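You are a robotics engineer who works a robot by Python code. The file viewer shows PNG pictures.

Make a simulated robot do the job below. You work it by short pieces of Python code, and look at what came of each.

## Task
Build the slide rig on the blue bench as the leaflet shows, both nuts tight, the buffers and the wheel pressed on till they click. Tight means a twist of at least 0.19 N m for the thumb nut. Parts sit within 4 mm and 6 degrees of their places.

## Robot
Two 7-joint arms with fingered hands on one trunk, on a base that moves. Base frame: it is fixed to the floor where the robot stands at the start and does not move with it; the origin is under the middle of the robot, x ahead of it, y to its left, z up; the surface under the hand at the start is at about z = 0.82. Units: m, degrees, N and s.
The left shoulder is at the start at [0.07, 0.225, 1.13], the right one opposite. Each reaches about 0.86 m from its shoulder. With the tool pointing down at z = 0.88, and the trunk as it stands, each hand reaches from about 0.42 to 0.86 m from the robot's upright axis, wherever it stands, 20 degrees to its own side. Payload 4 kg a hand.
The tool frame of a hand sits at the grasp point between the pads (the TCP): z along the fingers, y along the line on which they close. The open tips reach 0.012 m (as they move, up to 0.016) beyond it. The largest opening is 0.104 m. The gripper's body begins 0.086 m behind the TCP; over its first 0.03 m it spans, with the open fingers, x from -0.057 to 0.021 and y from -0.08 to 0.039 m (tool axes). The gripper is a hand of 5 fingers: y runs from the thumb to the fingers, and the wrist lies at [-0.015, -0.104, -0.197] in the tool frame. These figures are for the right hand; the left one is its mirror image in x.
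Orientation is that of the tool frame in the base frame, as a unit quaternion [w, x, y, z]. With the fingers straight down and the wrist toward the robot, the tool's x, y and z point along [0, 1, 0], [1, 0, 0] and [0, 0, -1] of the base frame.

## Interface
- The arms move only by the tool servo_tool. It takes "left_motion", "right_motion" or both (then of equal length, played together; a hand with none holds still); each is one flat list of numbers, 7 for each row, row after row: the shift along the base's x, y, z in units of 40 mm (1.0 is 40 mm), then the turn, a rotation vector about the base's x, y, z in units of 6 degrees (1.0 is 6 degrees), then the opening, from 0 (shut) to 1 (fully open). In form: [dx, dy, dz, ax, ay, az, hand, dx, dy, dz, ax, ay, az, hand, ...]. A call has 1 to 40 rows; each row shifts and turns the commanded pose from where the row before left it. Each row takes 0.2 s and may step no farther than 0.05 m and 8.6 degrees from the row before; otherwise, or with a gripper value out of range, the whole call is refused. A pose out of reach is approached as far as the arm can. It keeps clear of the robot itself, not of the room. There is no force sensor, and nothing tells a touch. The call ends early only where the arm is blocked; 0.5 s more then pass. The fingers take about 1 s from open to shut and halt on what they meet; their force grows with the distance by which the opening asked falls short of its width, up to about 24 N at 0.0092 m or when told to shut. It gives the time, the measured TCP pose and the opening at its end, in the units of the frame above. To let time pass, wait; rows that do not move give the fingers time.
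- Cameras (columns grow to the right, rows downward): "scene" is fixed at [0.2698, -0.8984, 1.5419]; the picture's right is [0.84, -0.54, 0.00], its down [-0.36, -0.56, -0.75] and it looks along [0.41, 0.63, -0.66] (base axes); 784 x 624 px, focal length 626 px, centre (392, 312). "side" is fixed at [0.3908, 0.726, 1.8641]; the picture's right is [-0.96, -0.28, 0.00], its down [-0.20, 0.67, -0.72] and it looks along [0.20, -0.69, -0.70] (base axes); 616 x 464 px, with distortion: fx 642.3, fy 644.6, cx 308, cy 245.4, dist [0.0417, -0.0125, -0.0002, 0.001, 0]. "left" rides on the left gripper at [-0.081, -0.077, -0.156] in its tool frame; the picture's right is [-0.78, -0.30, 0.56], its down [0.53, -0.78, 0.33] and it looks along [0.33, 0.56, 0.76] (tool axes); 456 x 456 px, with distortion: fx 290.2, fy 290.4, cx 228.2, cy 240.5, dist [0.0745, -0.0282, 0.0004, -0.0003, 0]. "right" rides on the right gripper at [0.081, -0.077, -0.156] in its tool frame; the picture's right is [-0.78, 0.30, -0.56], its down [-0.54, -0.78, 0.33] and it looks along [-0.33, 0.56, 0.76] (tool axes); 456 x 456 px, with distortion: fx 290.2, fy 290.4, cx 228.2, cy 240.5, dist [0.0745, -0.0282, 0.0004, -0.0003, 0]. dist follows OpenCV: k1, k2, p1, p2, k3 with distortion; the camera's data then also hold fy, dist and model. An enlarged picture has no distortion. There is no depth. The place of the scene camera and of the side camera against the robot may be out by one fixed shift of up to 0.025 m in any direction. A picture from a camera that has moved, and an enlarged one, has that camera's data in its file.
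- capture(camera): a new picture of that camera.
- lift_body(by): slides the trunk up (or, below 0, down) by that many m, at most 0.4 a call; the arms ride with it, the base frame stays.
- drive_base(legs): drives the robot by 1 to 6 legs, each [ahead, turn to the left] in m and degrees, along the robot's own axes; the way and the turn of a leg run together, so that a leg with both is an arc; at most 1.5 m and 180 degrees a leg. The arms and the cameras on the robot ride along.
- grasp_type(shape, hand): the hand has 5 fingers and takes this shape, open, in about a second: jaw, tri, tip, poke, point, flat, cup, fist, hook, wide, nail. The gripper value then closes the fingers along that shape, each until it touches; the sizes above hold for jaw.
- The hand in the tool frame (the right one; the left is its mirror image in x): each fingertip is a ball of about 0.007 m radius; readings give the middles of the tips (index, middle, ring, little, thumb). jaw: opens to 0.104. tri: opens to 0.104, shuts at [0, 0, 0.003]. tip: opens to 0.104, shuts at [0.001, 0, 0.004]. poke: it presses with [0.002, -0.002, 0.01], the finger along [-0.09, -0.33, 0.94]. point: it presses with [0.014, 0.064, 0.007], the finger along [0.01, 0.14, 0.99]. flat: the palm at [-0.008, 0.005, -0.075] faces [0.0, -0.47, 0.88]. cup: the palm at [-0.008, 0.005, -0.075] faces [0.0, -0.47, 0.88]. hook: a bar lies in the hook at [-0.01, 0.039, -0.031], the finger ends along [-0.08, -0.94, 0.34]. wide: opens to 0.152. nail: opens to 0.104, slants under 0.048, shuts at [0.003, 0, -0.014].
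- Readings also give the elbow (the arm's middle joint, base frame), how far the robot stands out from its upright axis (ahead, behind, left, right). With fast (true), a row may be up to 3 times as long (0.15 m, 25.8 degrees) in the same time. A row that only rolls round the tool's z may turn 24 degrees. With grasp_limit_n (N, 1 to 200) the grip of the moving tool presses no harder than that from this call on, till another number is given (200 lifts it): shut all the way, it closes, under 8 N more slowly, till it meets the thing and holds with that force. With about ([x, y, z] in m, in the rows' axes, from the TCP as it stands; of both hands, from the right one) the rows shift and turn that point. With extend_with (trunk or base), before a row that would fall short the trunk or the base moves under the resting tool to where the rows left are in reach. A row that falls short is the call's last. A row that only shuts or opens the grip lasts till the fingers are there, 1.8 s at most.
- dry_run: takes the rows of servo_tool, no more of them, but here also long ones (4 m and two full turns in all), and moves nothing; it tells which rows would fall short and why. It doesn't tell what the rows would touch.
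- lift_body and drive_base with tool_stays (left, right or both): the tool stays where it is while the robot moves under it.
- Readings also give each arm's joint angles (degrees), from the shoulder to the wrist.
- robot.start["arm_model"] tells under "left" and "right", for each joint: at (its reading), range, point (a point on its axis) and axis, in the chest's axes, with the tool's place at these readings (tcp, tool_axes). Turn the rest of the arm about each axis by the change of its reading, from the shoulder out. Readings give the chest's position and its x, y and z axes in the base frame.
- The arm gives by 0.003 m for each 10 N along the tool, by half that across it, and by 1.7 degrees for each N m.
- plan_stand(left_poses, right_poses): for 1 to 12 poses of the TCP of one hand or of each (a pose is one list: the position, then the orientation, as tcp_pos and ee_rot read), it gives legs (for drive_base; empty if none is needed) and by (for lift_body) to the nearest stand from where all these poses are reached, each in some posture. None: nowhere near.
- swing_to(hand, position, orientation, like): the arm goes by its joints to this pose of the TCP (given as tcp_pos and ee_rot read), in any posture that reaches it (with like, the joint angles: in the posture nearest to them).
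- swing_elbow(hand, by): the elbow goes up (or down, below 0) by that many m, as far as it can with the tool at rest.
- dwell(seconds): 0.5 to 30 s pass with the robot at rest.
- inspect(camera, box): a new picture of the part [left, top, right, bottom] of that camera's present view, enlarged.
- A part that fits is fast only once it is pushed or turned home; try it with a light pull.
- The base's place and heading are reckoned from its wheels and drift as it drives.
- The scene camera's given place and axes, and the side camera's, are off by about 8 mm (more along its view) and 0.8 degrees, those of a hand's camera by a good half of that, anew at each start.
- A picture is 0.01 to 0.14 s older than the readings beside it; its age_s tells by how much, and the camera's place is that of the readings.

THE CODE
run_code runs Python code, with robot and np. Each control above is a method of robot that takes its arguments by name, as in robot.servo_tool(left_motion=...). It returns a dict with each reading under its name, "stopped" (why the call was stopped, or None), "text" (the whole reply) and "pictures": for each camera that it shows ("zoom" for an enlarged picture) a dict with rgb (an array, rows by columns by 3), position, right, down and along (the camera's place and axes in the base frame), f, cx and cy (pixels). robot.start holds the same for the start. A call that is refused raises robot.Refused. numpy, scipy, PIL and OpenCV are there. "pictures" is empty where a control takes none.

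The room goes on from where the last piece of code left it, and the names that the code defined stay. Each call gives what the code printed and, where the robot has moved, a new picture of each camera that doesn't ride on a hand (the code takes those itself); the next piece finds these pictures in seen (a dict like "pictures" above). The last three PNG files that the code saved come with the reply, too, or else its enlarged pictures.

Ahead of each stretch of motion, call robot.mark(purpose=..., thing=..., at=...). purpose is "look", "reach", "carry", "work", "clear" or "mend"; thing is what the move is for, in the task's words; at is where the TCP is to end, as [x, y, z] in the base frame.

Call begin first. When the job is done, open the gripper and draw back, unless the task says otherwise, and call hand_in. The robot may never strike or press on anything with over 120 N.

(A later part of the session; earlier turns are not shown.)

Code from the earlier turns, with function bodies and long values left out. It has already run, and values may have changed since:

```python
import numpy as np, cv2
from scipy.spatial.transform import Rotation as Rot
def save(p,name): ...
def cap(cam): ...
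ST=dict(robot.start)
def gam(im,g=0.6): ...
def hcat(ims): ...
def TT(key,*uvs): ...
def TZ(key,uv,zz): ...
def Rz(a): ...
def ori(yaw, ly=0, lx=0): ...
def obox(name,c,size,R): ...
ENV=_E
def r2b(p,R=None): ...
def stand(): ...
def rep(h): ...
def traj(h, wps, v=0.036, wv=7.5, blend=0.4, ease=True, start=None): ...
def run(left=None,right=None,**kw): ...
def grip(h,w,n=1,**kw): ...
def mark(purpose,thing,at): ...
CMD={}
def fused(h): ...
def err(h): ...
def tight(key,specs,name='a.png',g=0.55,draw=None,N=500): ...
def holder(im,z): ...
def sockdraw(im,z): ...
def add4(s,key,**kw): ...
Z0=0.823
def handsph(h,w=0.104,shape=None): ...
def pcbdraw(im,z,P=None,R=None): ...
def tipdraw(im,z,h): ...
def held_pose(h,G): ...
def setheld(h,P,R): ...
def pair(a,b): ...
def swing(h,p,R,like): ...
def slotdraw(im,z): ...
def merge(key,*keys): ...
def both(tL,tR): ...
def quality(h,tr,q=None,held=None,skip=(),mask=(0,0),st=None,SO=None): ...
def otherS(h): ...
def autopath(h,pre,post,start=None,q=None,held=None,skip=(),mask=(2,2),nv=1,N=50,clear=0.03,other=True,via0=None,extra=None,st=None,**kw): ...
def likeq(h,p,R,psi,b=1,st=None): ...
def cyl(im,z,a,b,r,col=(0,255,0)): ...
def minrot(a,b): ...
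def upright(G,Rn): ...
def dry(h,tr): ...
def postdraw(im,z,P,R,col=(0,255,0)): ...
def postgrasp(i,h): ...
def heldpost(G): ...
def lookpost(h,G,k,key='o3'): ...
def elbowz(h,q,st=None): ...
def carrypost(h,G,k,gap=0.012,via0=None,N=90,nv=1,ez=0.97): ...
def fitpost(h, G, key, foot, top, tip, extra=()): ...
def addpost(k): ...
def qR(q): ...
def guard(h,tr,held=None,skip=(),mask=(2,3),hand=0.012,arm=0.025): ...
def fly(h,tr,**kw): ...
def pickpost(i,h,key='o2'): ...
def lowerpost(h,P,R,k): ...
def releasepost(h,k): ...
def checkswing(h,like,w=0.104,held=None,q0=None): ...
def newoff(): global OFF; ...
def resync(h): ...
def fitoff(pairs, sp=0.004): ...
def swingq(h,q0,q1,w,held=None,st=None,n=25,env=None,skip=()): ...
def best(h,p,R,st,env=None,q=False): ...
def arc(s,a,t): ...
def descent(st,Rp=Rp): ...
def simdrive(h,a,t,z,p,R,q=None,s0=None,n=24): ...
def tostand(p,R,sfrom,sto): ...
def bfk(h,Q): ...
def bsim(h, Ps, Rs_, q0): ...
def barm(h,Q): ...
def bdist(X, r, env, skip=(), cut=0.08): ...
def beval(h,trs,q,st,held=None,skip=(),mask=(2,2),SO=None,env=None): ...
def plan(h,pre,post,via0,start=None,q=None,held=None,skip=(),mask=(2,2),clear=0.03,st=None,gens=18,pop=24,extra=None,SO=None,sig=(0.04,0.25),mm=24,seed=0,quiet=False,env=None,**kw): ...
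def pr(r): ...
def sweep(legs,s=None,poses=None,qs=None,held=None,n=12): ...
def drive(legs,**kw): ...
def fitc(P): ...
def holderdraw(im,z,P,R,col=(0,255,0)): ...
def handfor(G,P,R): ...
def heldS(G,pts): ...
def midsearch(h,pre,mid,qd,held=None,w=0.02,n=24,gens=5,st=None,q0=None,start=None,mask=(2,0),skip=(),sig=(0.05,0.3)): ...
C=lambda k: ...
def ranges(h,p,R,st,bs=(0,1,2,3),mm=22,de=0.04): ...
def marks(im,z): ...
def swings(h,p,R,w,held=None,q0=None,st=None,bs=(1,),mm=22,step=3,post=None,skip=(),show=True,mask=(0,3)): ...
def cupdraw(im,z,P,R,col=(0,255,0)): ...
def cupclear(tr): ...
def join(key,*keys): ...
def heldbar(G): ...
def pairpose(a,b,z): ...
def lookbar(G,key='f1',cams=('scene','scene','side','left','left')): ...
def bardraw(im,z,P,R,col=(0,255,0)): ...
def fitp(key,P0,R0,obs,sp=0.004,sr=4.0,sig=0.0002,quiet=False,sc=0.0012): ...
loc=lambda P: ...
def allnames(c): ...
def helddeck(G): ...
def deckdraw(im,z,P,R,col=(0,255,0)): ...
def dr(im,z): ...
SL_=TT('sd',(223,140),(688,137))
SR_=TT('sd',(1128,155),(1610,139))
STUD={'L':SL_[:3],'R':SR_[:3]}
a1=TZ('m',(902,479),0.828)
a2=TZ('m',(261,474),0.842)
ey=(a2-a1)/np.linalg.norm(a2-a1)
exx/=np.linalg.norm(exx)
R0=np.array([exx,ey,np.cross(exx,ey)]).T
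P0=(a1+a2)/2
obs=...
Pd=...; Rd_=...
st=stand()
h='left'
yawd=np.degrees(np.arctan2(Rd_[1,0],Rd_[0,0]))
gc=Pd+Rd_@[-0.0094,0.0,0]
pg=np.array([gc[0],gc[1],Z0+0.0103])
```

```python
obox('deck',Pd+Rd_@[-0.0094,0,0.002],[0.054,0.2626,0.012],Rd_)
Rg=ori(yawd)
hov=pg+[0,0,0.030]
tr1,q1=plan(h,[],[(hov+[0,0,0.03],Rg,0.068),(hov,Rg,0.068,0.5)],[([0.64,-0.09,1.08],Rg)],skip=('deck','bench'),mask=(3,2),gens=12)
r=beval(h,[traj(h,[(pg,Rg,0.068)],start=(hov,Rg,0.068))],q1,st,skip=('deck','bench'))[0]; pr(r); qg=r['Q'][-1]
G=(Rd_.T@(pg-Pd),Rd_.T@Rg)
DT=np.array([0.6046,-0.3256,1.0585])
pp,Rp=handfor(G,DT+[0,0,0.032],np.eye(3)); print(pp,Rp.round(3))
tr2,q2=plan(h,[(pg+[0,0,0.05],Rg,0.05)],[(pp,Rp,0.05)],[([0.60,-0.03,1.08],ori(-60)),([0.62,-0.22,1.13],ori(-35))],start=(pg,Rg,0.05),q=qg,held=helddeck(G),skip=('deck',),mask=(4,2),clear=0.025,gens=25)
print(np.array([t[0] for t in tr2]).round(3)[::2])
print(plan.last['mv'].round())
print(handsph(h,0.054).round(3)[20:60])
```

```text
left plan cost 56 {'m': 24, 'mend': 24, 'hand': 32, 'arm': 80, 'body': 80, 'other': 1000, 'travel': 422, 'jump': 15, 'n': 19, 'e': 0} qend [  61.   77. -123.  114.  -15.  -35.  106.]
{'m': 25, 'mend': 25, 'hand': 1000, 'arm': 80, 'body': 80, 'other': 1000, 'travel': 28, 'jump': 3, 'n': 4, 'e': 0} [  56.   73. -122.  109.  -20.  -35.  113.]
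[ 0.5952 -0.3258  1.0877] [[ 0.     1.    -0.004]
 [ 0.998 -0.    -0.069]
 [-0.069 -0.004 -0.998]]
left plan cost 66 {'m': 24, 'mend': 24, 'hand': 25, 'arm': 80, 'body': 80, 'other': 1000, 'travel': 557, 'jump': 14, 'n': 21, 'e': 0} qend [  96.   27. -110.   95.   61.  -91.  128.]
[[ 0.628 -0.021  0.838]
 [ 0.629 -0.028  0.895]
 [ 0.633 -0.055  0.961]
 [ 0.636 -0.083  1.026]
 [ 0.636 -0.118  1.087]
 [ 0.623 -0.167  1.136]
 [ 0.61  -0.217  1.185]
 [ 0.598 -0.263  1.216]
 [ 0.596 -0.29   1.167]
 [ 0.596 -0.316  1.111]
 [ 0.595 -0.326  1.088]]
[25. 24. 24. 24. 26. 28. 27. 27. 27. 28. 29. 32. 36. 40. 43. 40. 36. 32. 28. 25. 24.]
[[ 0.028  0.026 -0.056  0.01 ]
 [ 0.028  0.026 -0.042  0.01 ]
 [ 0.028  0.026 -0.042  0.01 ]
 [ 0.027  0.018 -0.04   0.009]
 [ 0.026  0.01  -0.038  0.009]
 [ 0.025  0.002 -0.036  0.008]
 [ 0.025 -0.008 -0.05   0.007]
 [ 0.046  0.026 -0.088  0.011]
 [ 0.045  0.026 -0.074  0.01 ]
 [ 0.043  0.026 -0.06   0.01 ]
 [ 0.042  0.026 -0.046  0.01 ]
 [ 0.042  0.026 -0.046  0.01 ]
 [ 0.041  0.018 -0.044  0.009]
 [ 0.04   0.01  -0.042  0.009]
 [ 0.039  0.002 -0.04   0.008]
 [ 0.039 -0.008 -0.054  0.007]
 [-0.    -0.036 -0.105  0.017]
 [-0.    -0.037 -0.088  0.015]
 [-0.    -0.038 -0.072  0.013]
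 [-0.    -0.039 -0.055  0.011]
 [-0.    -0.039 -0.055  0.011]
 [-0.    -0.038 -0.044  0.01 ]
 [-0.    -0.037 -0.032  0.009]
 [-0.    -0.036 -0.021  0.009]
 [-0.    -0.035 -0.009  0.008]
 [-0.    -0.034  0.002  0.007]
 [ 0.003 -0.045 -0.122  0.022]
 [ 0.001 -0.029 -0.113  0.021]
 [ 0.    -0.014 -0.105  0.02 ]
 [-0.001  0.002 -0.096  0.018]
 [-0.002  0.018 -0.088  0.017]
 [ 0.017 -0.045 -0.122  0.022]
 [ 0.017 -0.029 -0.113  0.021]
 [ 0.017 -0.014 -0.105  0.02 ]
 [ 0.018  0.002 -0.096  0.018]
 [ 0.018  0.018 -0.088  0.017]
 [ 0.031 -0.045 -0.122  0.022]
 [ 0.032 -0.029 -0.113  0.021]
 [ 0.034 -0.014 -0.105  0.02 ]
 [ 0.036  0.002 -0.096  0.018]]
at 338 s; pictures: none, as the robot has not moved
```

```python
Rg=ori(yawd)@Rot.from_euler('x',-2.5,degrees=True).as_matrix()
print((Rg@np.array([[0,0.034,0.0035],[0,-0.034,0.002]]).T).T.round(4))
gc=Pd+Rd_@[-0.0094,0.003,0]; pg=np.array([gc[0],gc[1],Z0+0.0103]); hov=pg+[0,0,0.022]
tr1,q1=plan(h,[],[(hov+[0,0,0.035],Rg,0.068),(hov,Rg,0.068,0.5)],[([0.64,-0.09,1.08],Rg)],skip=('deck','bench'),mask=(3,2),gens=14)
print(np.array([t[0] for t in tr1]).round(3)[::2])
mark('mend','deck',pg)
fly(h,tr1,skip=('deck','bench'),mask=(3,2)); rep(h); print(ST['left_fingertips'])
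def dr(im,z): deckdraw(im,z,Pd,Rd_); tipdraw(im,z,h)
tight('h1',[('left',gc,0.07),('side',gc+[0,0,0.02],0.07),('scene',gc+[0,0,0.02],0.07)],draw=dr)
```

```text
[[ 0.0179 -0.0291 -0.002 ]
 [-0.0178  0.0288 -0.0035]]
left plan cost 61 {'m': 23, 'mend': 23, 'hand': 32, 'arm': 80, 'body': 80, 'other': 1000, 'travel': 378, 'jump': 17, 'n': 17, 'e': 0} qend [  60.   76. -124.  112.  -23.  -36.  114.]
[[ 0.65  -0.249  1.12 ]
 [ 0.654 -0.23   1.114]
 [ 0.659 -0.207  1.107]
 [ 0.663 -0.184  1.101]
 [ 0.662 -0.154  1.075]
 [ 0.653 -0.113  1.019]
 [ 0.643 -0.071  0.962]
 [ 0.633 -0.031  0.901]
 [ 0.631 -0.02   0.855]]
left t=341.7 tcp [ 0.6317 -0.0197  0.8552] err mm [ 0.9 -0.2 -0.1] deg [-0.12  0.14  0.2 ] w 0.0667 q [59.9, 76.6, -124.2, 112.2, -23.1, -35.5, 114.3] el [0.652 0.255 1.301]
left reading-cmd [0.7 0.4 0.4] [-0.12  0.14  0.2 ]
left t=341.7 tcp [ 0.6317 -0.0197  0.8552] err mm [ 0.8 -0.2 -0.2] deg [-0.09  0.11  0.16] w 0.0667 q [59.9, 76.6, -124.2, 112.2, -23.1, -35.5, 114.3] el [0.652 0.255 1.301]
[[-0.0083, 0.0404, 0.0038], [0.0092, 0.0407, 0.0048], [0.0242, -0.0068, -0.0549], [0.0358, -0.0077, -0.0618], [0.001, -0.0419, 0.0027]]
at 342 s; pictures: scene, side, a.png
```

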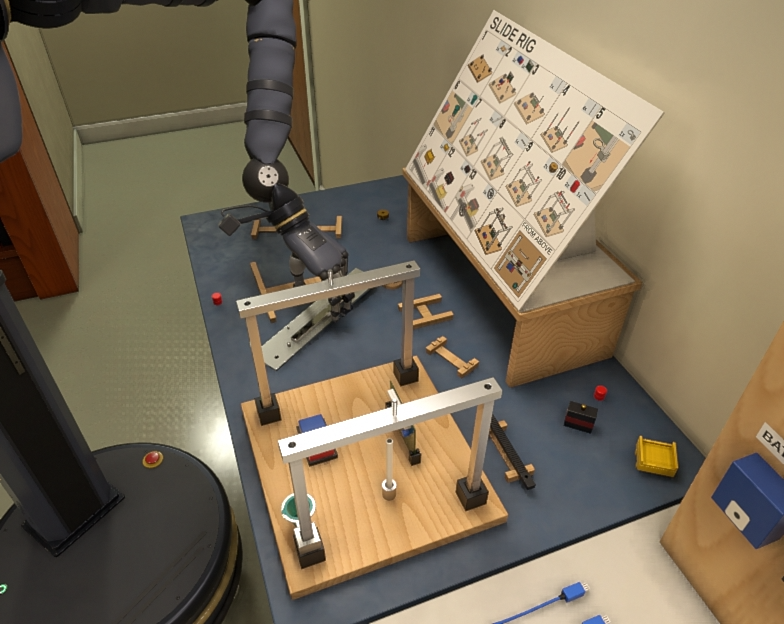

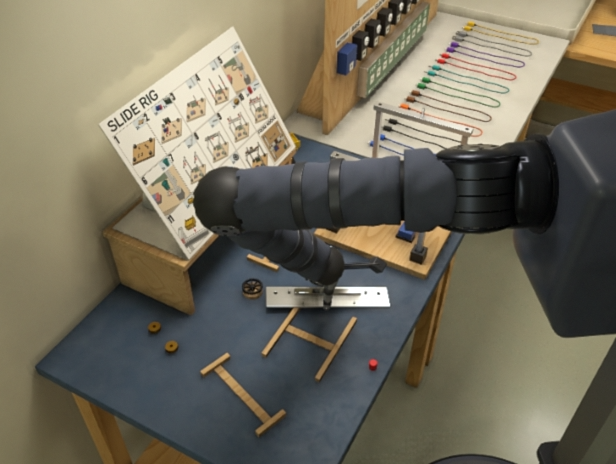

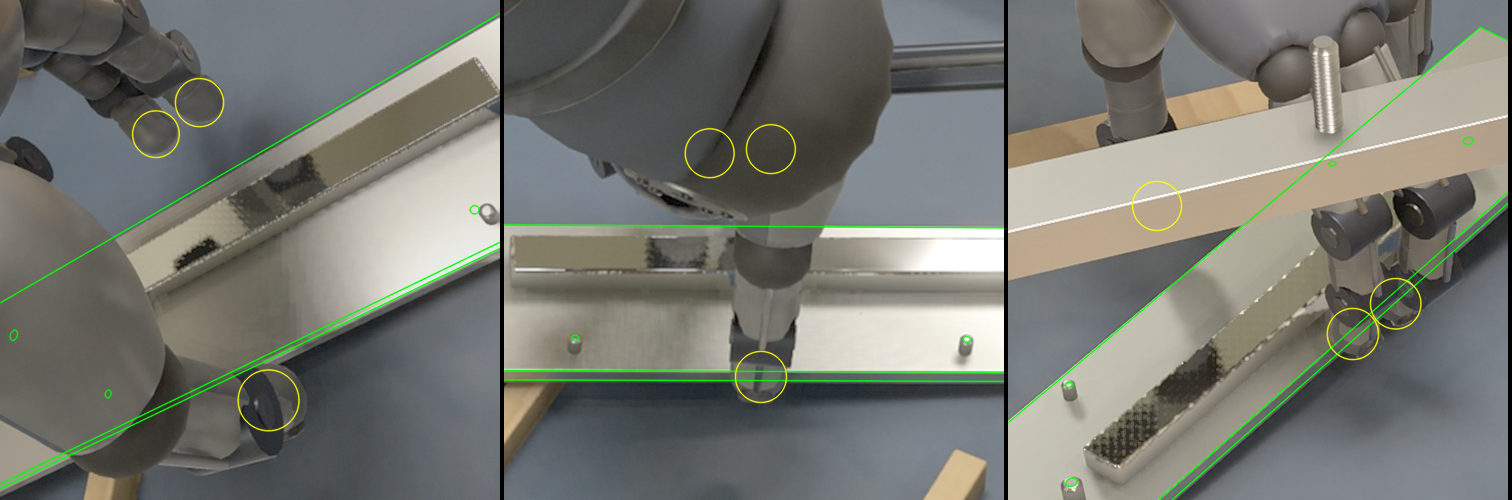

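```python
Rg=Rot.from_rotvec(Rd_[:,0]*np.radians(3.3)).as_matrix()@ori(yawd)@Rot.from_euler('x',-2.2,degrees=True).as_matrix()
tips=np.array([[-0.0083,0.034,0.0038],[0.0092,0.034,0.0048],[0.001,-0.034,0.0026]])
pg=np.array([gc[0],gc[1],Z0+0.0095])
print('ball heights',((pg+tips@Rg.T)[:,2]+0.0013-Z0).round(4))
tr=traj(h,[(pg,Rg,0.066,0.3)])
r=beval(h,[tr],np.radians(ST['left_joint angles']),st,skip=('deck','bench'))[0]; pr(r)
run(left=tr); err(h)
grip(h,0.0,grasp_limit_n=16); rep(h); err(h); print(ST['left_fingertips'])
tight('g1',[('left',gc,0.06),('side',gc,0.07),('scene',gc,0.07)],draw=dr)
```

```text
ball heights [0.0078 0.0078 0.007 ]
{'m': 22, 'mend': 22, 'hand': 1000, 'arm': 80, 'body': 80, 'other': 1000, 'travel': 17, 'jump': 3, 'n': 3, 'e': 0} [  57.   72. -125.  109.  -24.  -40.  115.]
left t=342.8 tcp [ 0.6315 -0.0203  0.8325] err mm [ 0.7 -0.8  0. ] deg [-0.13  0.13 -0.11] w 0.0657 q [54.3, 72.5, -120.8, 109.0, -23.1, -39.3, 113.1] el [0.654 0.24  1.283]
left reading-cmd (bench axes) [[0.7, -0.8, 0.0], [0.6, -0.2, 0.6], [1.5, -0.2, 1.8]] mean [ 0.9 -0.4  0.8]
left t=344.1 tcp [ 0.6308 -0.0177  0.834 ] err mm [0.  1.8 1.5] deg [ 0.04  0.32 -0.11] w 0.0496 q [54.4, 72.6, -120.9, 109.3, -22.8, -39.2, 112.9] el [0.653 0.24  1.279]
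left t=344.1 tcp [ 0.6308 -0.0177  0.834 ] err mm [0.  1.8 1.5] deg [ 0.04  0.32 -0.11] w 0.0496 q [54.4, 72.6, -120.9, 109.3, -22.8, -39.2, 112.9] el [0.653 0.24  1.279]
left reading-cmd (bench axes) [[0.1, 1.8, 1.5], [-1.1, 0.9, 0.9], [-0.6, 0.4, 2.1]] mean [-0.6  1.   1.5]
[[-0.0092, 0.0304, 0.0036], [0.0086, 0.0313, 0.003], [0.0244, -0.0074, -0.0571], [0.0364, -0.0075, -0.0645], [0.0002, -0.0339, 0.0022]]
Traceback (most recent call last):
  File "code216", line 9, in <module>
    tight('g1',[('left',gc,0.06),('side',gc,0.07),('scene',gc,0.07)],draw=dr)
    ~~~~~^^^^^^^^^^^^^^^^^^^^^^^^^^^^^^^^^^^^^^^^^^^^^^^^^^^^^^^^^^^^^^^^^^^^
  File "code35", line 11, in tight
    if draw: draw(im,z)
             ~~~~^^^^^^
  File "code215", line 8, in dr
    def dr(im,z): deckdraw(im,z,Pd,Rd_); tipdraw(im,z,h)
                                         ~~~~~~~^^^^^^^^
  File "code48", line 7, in tipdraw
    def tipdraw(im,z,h): circ(im,z,W([r2b(t) for t in tips(h)[[0,1,4]]]),0.007,(255,255,0))
                                                      ~~~~^^^
TypeError: 'numpy.ndarray' object is not callable
at 344 s; pictures: scene, side, 979_zoom.png
```

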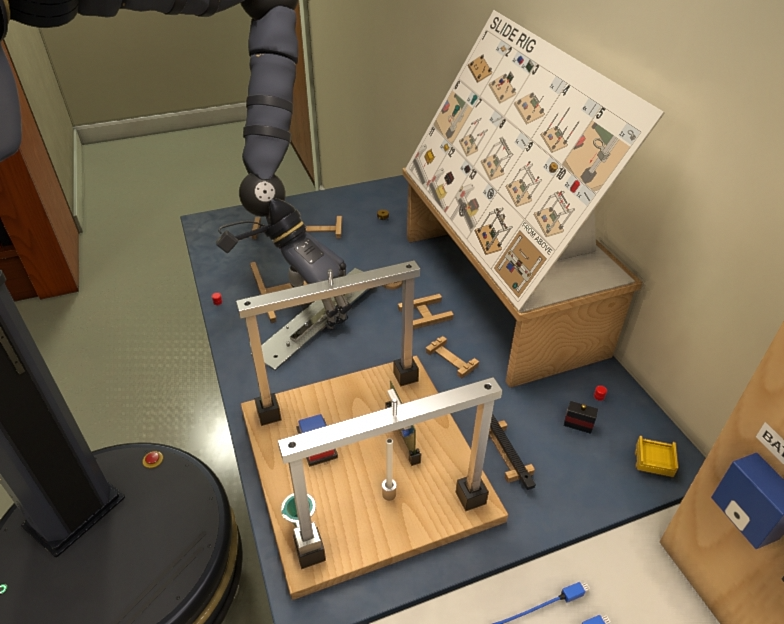

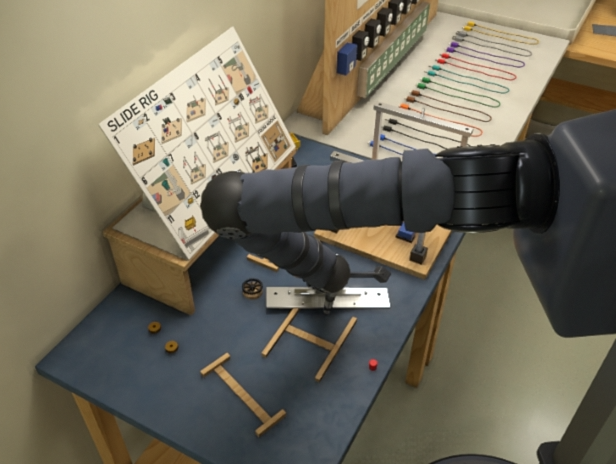

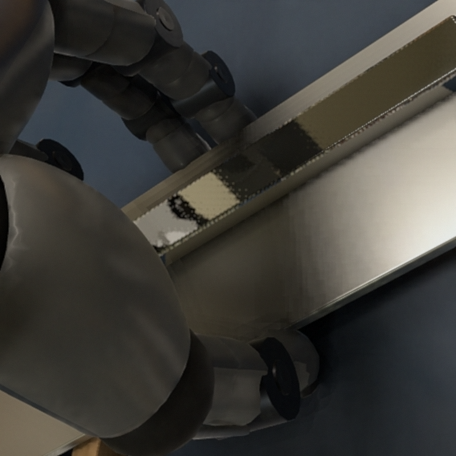

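```python
del tips
def tips(h):
    e,R=fused(h); return e.mean(0)+np.array(ST[h+'_fingertips'])@R.T
print(np.array([r2b(t) for t in tips(h)[[0,1,4]]]).round(4), Z0)
X=np.array([r2b(t) for t in tips(h)[[0,1,4]]]); print(((X-Pd)@Rd_*1000).round(1))
tight('g1',[('left',gc,0.06),('side',gc+Rd_@[-0.03,0,0],0.03),('scene',gc+Rd_@[0.03,0,0],0.03)],draw=dr)
tight('g2',[('side',gc,0.14),('scene',gc,0.14)],draw=dr,name='b.png',N=700)
```

```text
[[ 0.6384 -0.0493  0.831 ]
 [ 0.654  -0.0407  0.8325]
 [ 0.6129  0.0105  0.8306]] 0.823
[[ 19.9  -6.4  -4.8]
 [ 20.8  11.4  -4.4]
 [-44.4   3.1  -5.5]]
at 344 s; pictures: a.png, b.png
```

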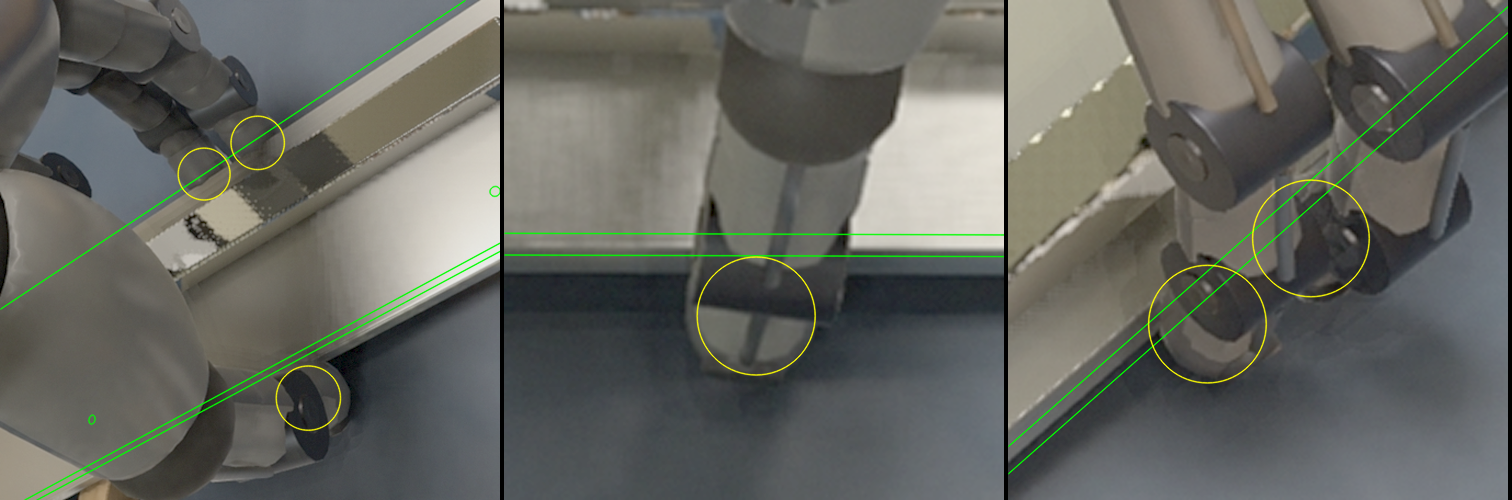

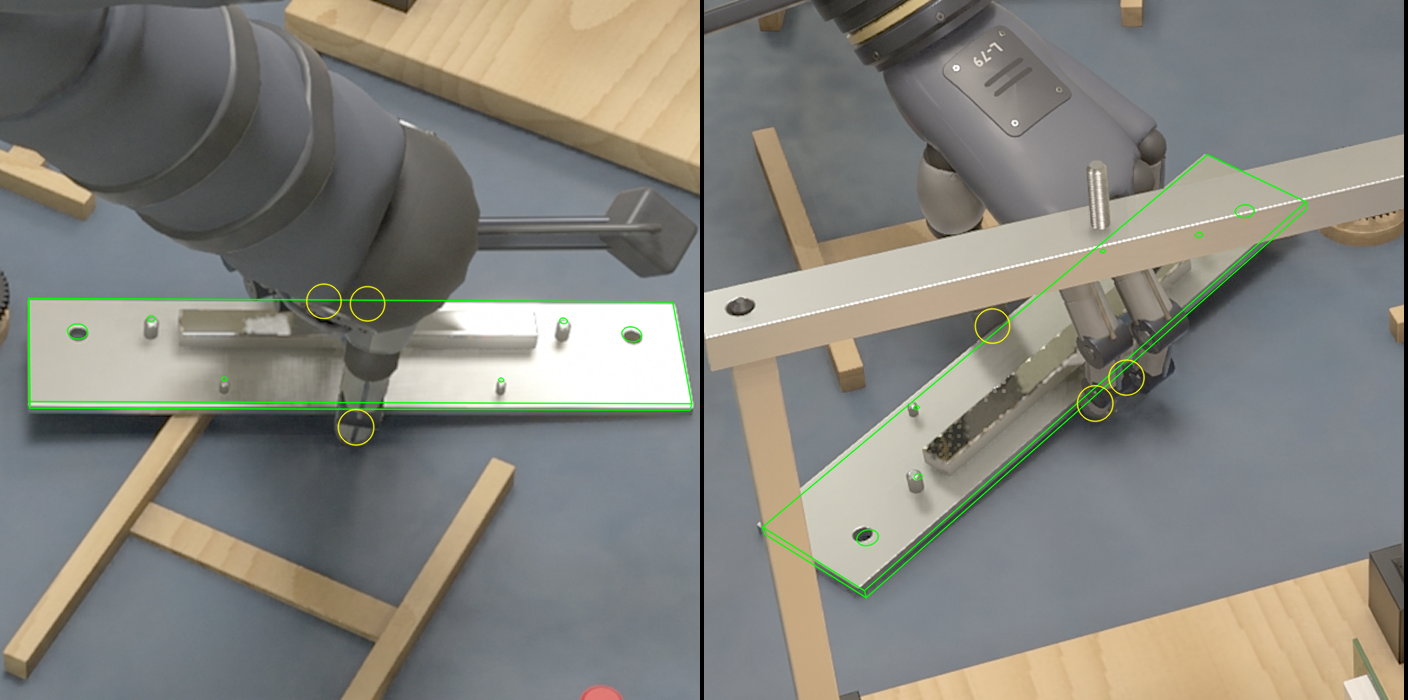

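```python
obs=[('p',[0,-0.112,0],(632,336),(864,534)),('p',[0,-0.083,0.008],(563,323),(915,475)),('p',[-0.0287,-0.055,0.005],(501,382),(913,405)),
('p',[0,0.112,0],(78,333)),('p',[0,0.083,0.008],(151,321)),('p',[-0.0287,0.055,0.005],(224,381))]
Pd2,Rd2=fitp('g2',Pd,Rd_,obs)
G=setheld(h,Pd2+[0,0,-0.0010],Rd2); print(G)
p0,R0_=r2b(*CMD[h]); lift1=p0+[0,0,0.03]
r=beval(h,[traj(h,[(lift1,R0_)])],np.radians(ST['left_joint angles']),st,skip=('deck','bench'))[0]; pr(r); ql=r['Q'][-1]
pp,Rp=handfor(G,DT+[0,0,0.031],np.eye(3))
ex=lambda r: 0
tr2,q2=plan(h,[],[(pp+[0,0,0.012],Rp),(pp,Rp,0.0,0.5)],[([0.635,-0.06,1.02],ori(-60)),([0.62,-0.20,1.15],ori(-35))],start=(lift1,R0_,0.0),q=ql,held=helddeck(G),skip=('deck',),mask=(1,3),clear=0.025,gens=35,mm=22)
print(np.array([t[0] for t in tr2]).round(3)[::2]); print(plan.last['mv'].round())
```

```text
fit [ 0.6324 -0.028   0.8361] d mm [-0.7  1.1  0. ] deg [-0.   0.2 -0.1] sd [0.1 0.2 0.3] [0.3 0.3 0.1] cams [0. 0. 0. 0. 0. 0.] 
  res [ 0.  -0.1  0.   0.3  0.2 -0.1  0.2  0.1  0.2 -0.2 -0.3 -0.   0.   0.   0.  -0.   0.1  0.1 -0.2 -0.2 -0.2 -0.   0.2 -0.  -0.   0.  -0. ]
(array([-0.0081,  0.0028, -0.0028]), array([[-0.0023,  0.9994,  0.0358],
       [ 1.    ,  0.0026, -0.0083],
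       [-0.0084,  0.0358, -0.9993]]))
{'m': 26, 'mend': 26, 'hand': 1000, 'arm': 80, 'body': 80, 'other': 1000, 'travel': 24, 'jump': 2, 'n': 4, 'e': 0} [  58.   77. -121.  115.  -19.  -40.  107.]
left plan cost 60 {'m': 22, 'mend': 22, 'hand': 26, 'arm': 80, 'body': 80, 'other': 1000, 'travel': 509, 'jump': 14, 'n': 20, 'e': 0} qend [  96.   25. -112.   93.   62.  -93.  127.]
[[ 0.63  -0.021  0.867]
 [ 0.62  -0.042  0.921]
 [ 0.607 -0.067  0.986]
 [ 0.595 -0.094  1.05 ]
 [ 0.597 -0.144  1.093]
 [ 0.602 -0.2    1.13 ]
 [ 0.607 -0.257  1.166]
 [ 0.605 -0.29   1.158]
 [ 0.6   -0.309  1.124]
 [ 0.597 -0.322  1.091]]
[26. 26. 26. 27. 25. 23. 22. 24. 27. 30. 35. 40. 44. 41. 37. 33. 28. 24. 22. 22.]
at 344 s; pictures: none, as the robot has not moved
```

```python
cA=cap('left')
mark('carry','deck',pp)
run(left=traj(h,[(lift1,R0_,0.0,0.4)])); rep(h); print(ST['left_fingertips'])
cB=cap('left')
Ph,Rh=held_pose(h,G)
tight('g3',[('side',Ph,0.14),('scene',Ph,0.14)],draw=lambda im,z:(deckdraw(im,z,Ph,Rh),tipdraw(im,z,h)),name='b.png',N=700)
save(hcat([cv2.resize(gam(c['rgb'],0.55),None,fx=1.6,fy=1.6) for c in (cA,cB)]),'a.png')
```

```text
left t=345.2 tcp [ 0.6314 -0.0212  0.8626] err mm [ 0.6 -1.7  0.1] deg [-0.18  0.24 -0.11] w 0.0472 q [57.3, 77.0, -120.3, 114.6, -18.6, -39.2, 107.0] el [0.652 0.256 1.299]
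left t=345.2 tcp [ 0.6314 -0.0212  0.8626] err mm [ 0.6 -1.7  0.1] deg [-0.18  0.24 -0.11] w 0.0472 q [57.3, 77.0, -120.3, 114.6, -18.6, -39.2, 107.0] el [0.652 0.256 1.299]
[[-0.0096, 0.0301, 0.0039], [0.0086, 0.0306, 0.0037], [0.0247, -0.0068, -0.0638], [0.0366, -0.0068, -0.0698], [0.0002, -0.0339, 0.0022]]
at 345 s; pictures: scene, side, b.png, a.png
```

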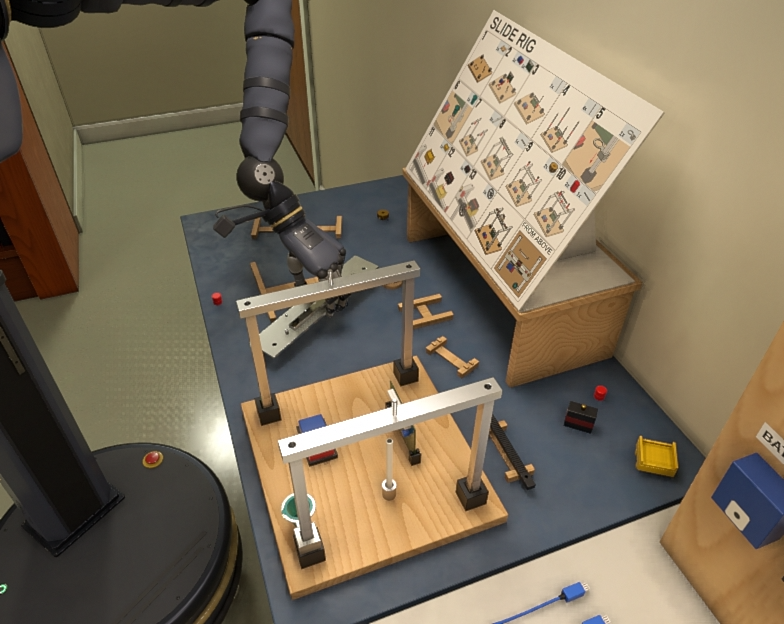

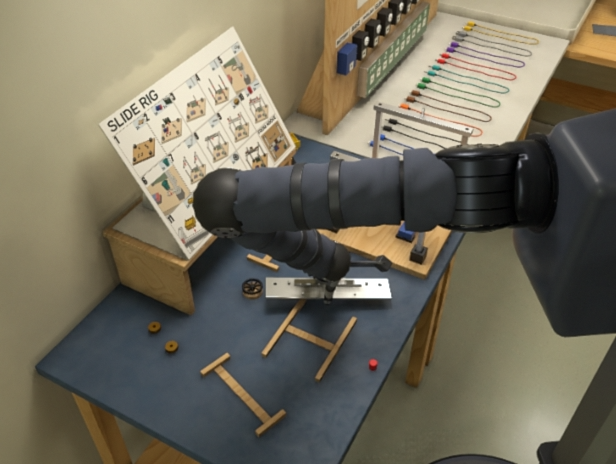

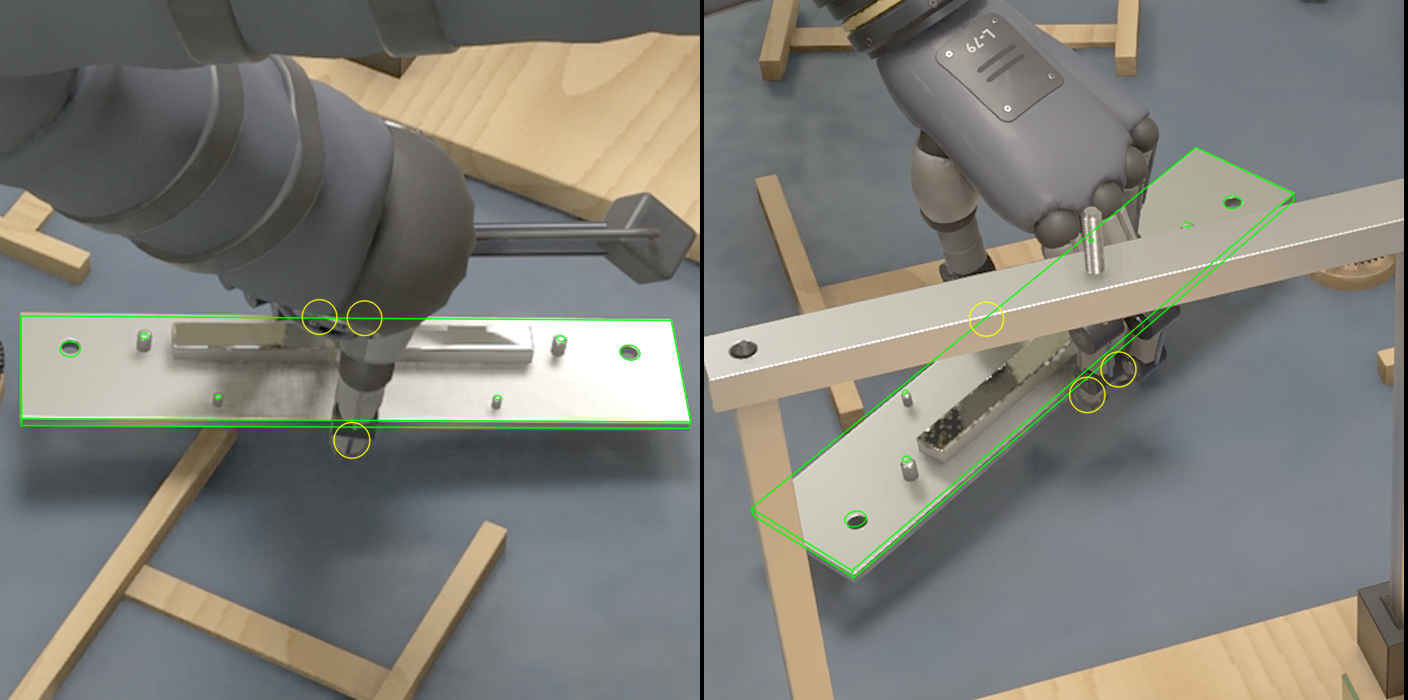

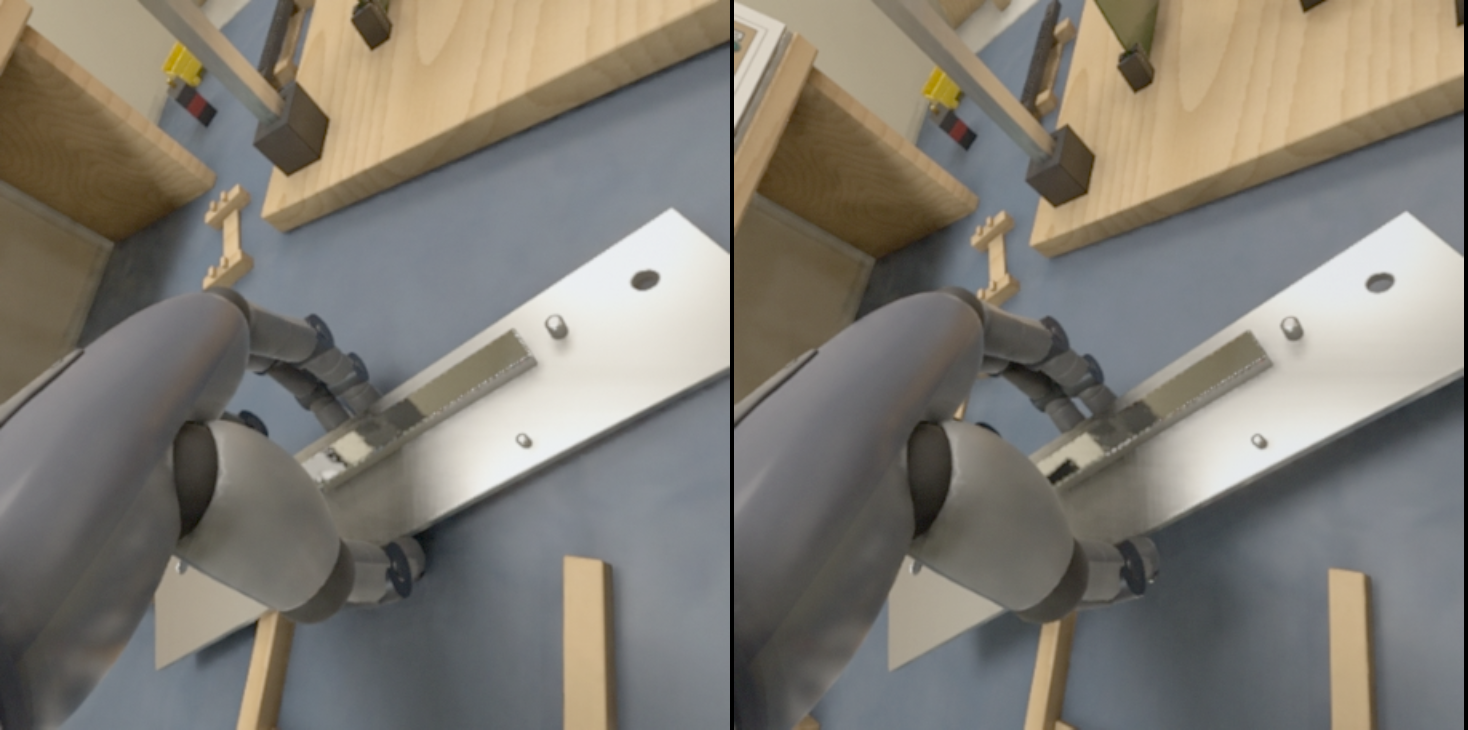

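```python
run(left=tr2); rep(h); print(ST['left_fingertips'])
cC=cap('left')
Ph,Rh=held_pose(h,G)
def dr2(im,z): deckdraw(im,z,Ph,Rh)
tight('g4',[('side',Ph+[0,0.1,-0.005],0.04),('scene',Ph+[0,0.1,-0.005],0.04),('side',Ph+[0,-0.1,-0.005],0.04),('scene',Ph+[0,-0.1,-0.005],0.04)],draw=dr2,name='b.png',N=490)
save(hcat([cv2.resize(gam(c['rgb'],0.55),None,fx=1.6,fy=1.6) for c in (cB,cC)]),'a.png')
```

```text
left t=349.7 tcp [ 0.5963 -0.3218  1.0858] err mm [-0.3  1.  -0.9] deg [-0.05  0.28 -0.14] w 0.0470 q [96.1, 25.0, -111.2, 93.5, 62.2, -93.4, 126.9] el [ 0.627 -0.046  1.379]
left t=349.7 tcp [ 0.5963 -0.3218  1.0858] err mm [-0.3  1.  -0.9] deg [-0.05  0.28 -0.14] w 0.0470 q [96.1, 25.0, -111.2, 93.5, 62.2, -93.4, 126.9] el [ 0.627 -0.046  1.379]
[[-0.0096, 0.0301, 0.0039], [0.0086, 0.0306, 0.0037], [0.0253, -0.0043, -0.0658], [0.0366, -0.0065, -0.0701], [0.0002, -0.0339, 0.0022]]
at 350 s; pictures: scene, side, b.png, a.png
```

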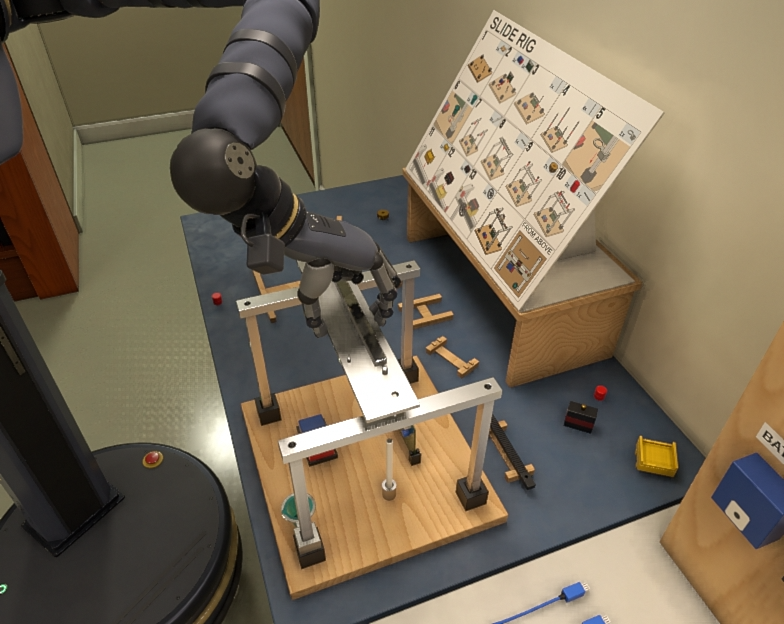

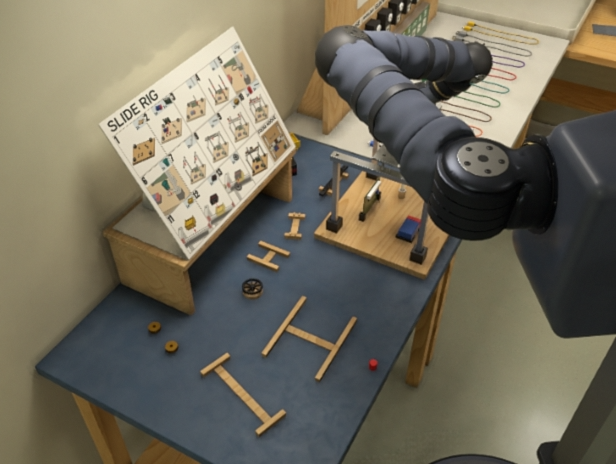

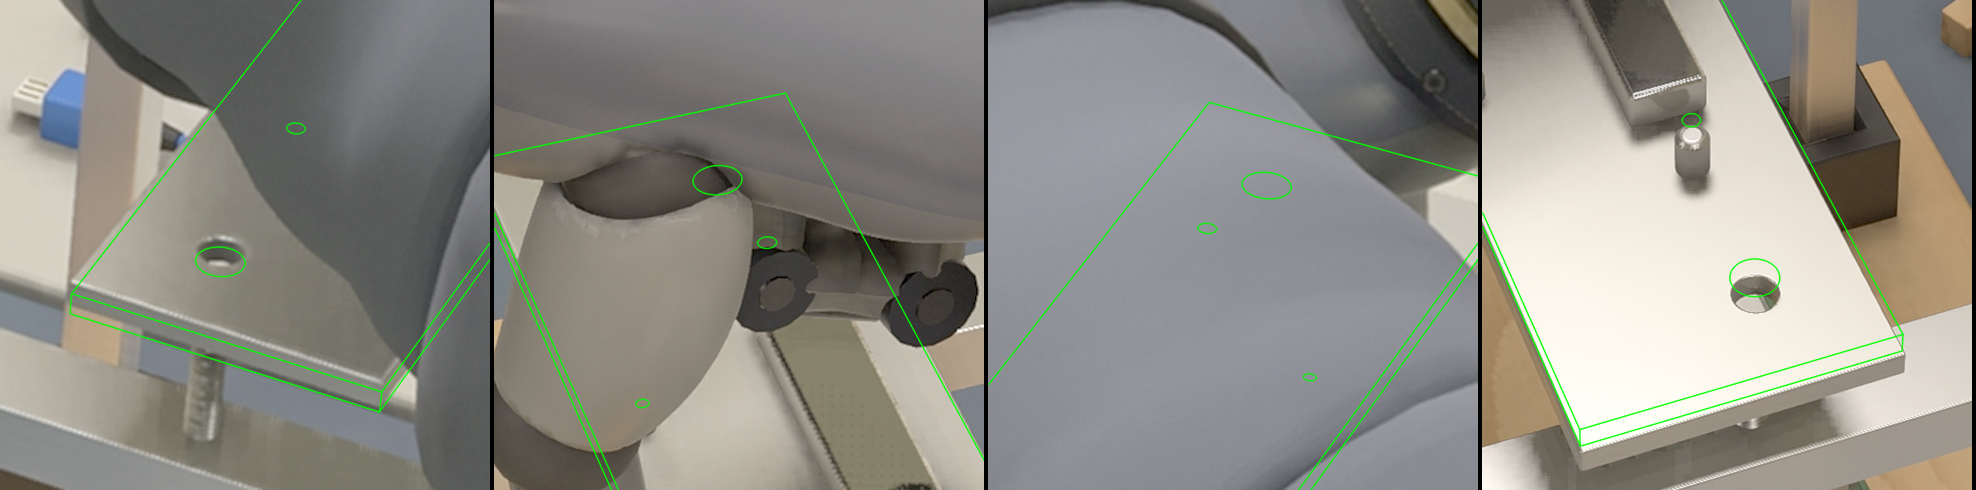

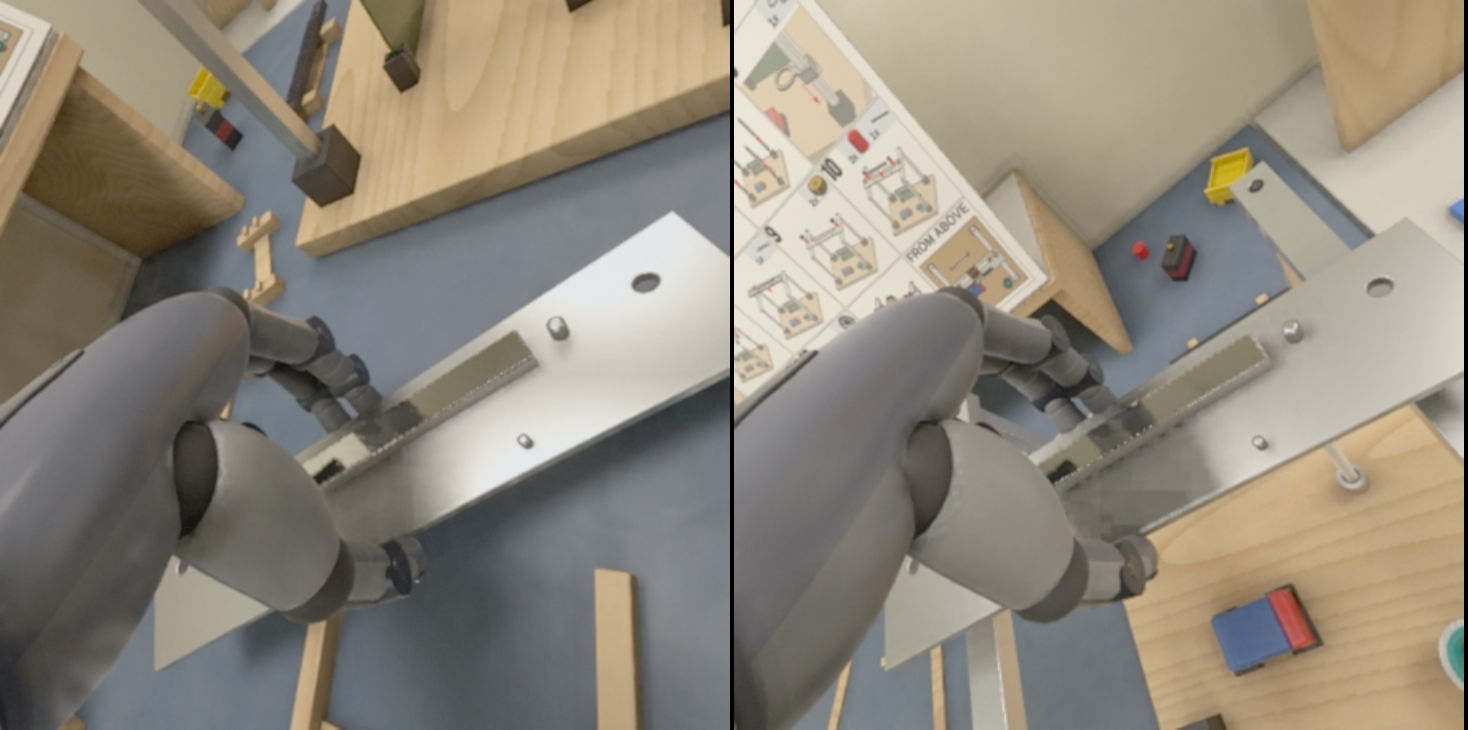

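```python
obs=[('p',[0,0.112,0],(220,251)),('p',[0.0176,0.1313,0],(74,282)),('p',[-0.0365,0.1313,0],(382,379)),
('p',[0,-0.112,0],(1755,294)),('p',[0,-0.083,0.008],(1692,135)),('p',[-0.0365,-0.1313,0],(1582,452)),('p',[0.0176,-0.1313,0],(1903,352))]
Pe,Re=fitp('g4',Ph,Rh,obs,sp=0.002,sr=2)
print((Pe+Re@[0,0.112,-0.004]-STUD['L']).round(4),(Pe+Re@[0,-0.112,-0.004]-STUD['R']).round(4))
def dr2(im,z): deckdraw(im,z,Pe,Re)
tight('g5',[('right',Pe+[0,0.1,-0.005],0.045),('right',Pe+[0,-0.1,-0.005],0.045),('left',Pe+[0,-0.1,0],0.04),('scene',Pe+[0,-0.02,0],0.06)],draw=dr2,name='b.png',N=490)
print(robot.start.get('time'), ST.get('time'))
```

```text
fit [ 0.6048 -0.3252  1.0882] d mm [ 0.2  0.4 -1.3] deg [ 1.8 -0.4  0.1] sd [0.1 0.8 0.2] [0.4 0.3 0.1] cams [0. 0. 0. 0. 0. 0.] 
  res [-0.1 -0.1  0.1  0.2  0.3 -0.3 -0.1 -0.2  0.2  0.1  0.   0.1  0.   0.   0.  -0.3  0.  -0.   0.1 -0.1 -0. ]
[-0.0004  0.0007  0.0109] [0.0008 0.0003 0.004 ]
0.0 349.7
at 350 s; pictures: b.png
```

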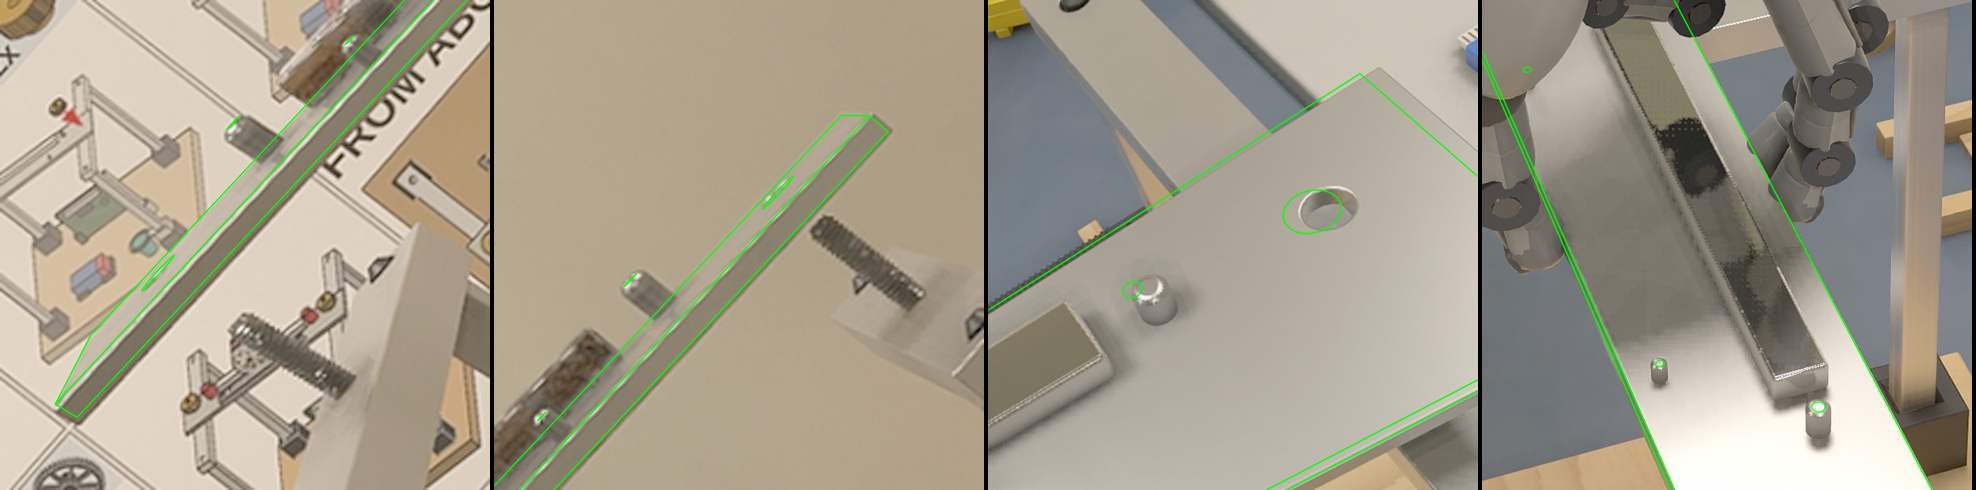

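```python
G=setheld(h,Pe,Re)
Rt=Rz(np.degrees(np.arctan2(-(STUD['L'][0]-STUD['R'][0]),STUD['L'][1]-STUD['R'][1])))
DT=(np.array(STUD['L'])+STUD['R'])/2; DT[2]=1.0586; print(DT,Rt.round(4))
a=handfor(G,DT+[0,0,0.025],Rt); b=handfor(G,DT+[0,0,0.012],Rt); c=handfor(G,DT+[0,0,0.0005],Rt)
tr=traj(h,[(a[0],a[1],0.0,0.12),(b[0],b[1],0.0,0.12)],ease=False)
print(len(tr)); pr(beval(h,[tr],np.radians(ST['left_joint angles']),st,skip=('deck',))[0])
mark('carry','deck',c[0])
run(left=tr); err(h)
Ph,Rh=held_pose(h,G)
def dr2(im,z): deckdraw(im,z,Ph,Rh)
tight('g6',[('right',Ph+[0,0.1,-0.005],0.04),('right',Ph+[0,-0.1,-0.005],0.04),('side',Ph+[0,0.11,0],0.03),('scene',Ph+[0,-0.11,0],0.03)],draw=dr2,name='b.png',N=490)
```

```text
[ 0.6046 -0.3255  1.0586] [[ 1.      0.0031  0.    ]
 [-0.0031  1.     -0.    ]
 [-0.      0.      1.    ]]
3
{'m': 24, 'mend': 24, 'hand': 1000, 'arm': 80, 'body': 80, 'other': 1000, 'travel': 11, 'jump': 1, 'n': 3, 'e': 0} [  94.   25. -112.   94.   60.  -91.  129.]
left t=350.8 tcp [ 0.596  -0.3247  1.0679] err mm [-0.3 -1.6 -1.2] deg [-0.08  0.16  0.13] w 0.0470 q [94.1, 25.6, -111.6, 93.8, 59.6, -91.3, 128.9] el [ 0.625 -0.043  1.368]
left reading-cmd (bench axes) [[-0.4, -1.6, -1.2], [-1.6, -1.2, -0.7], [0.5, 1.0, -1.2]] mean [-0.5 -0.6 -1. ]
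at 351 s; pictures: scene, side, b.png
```

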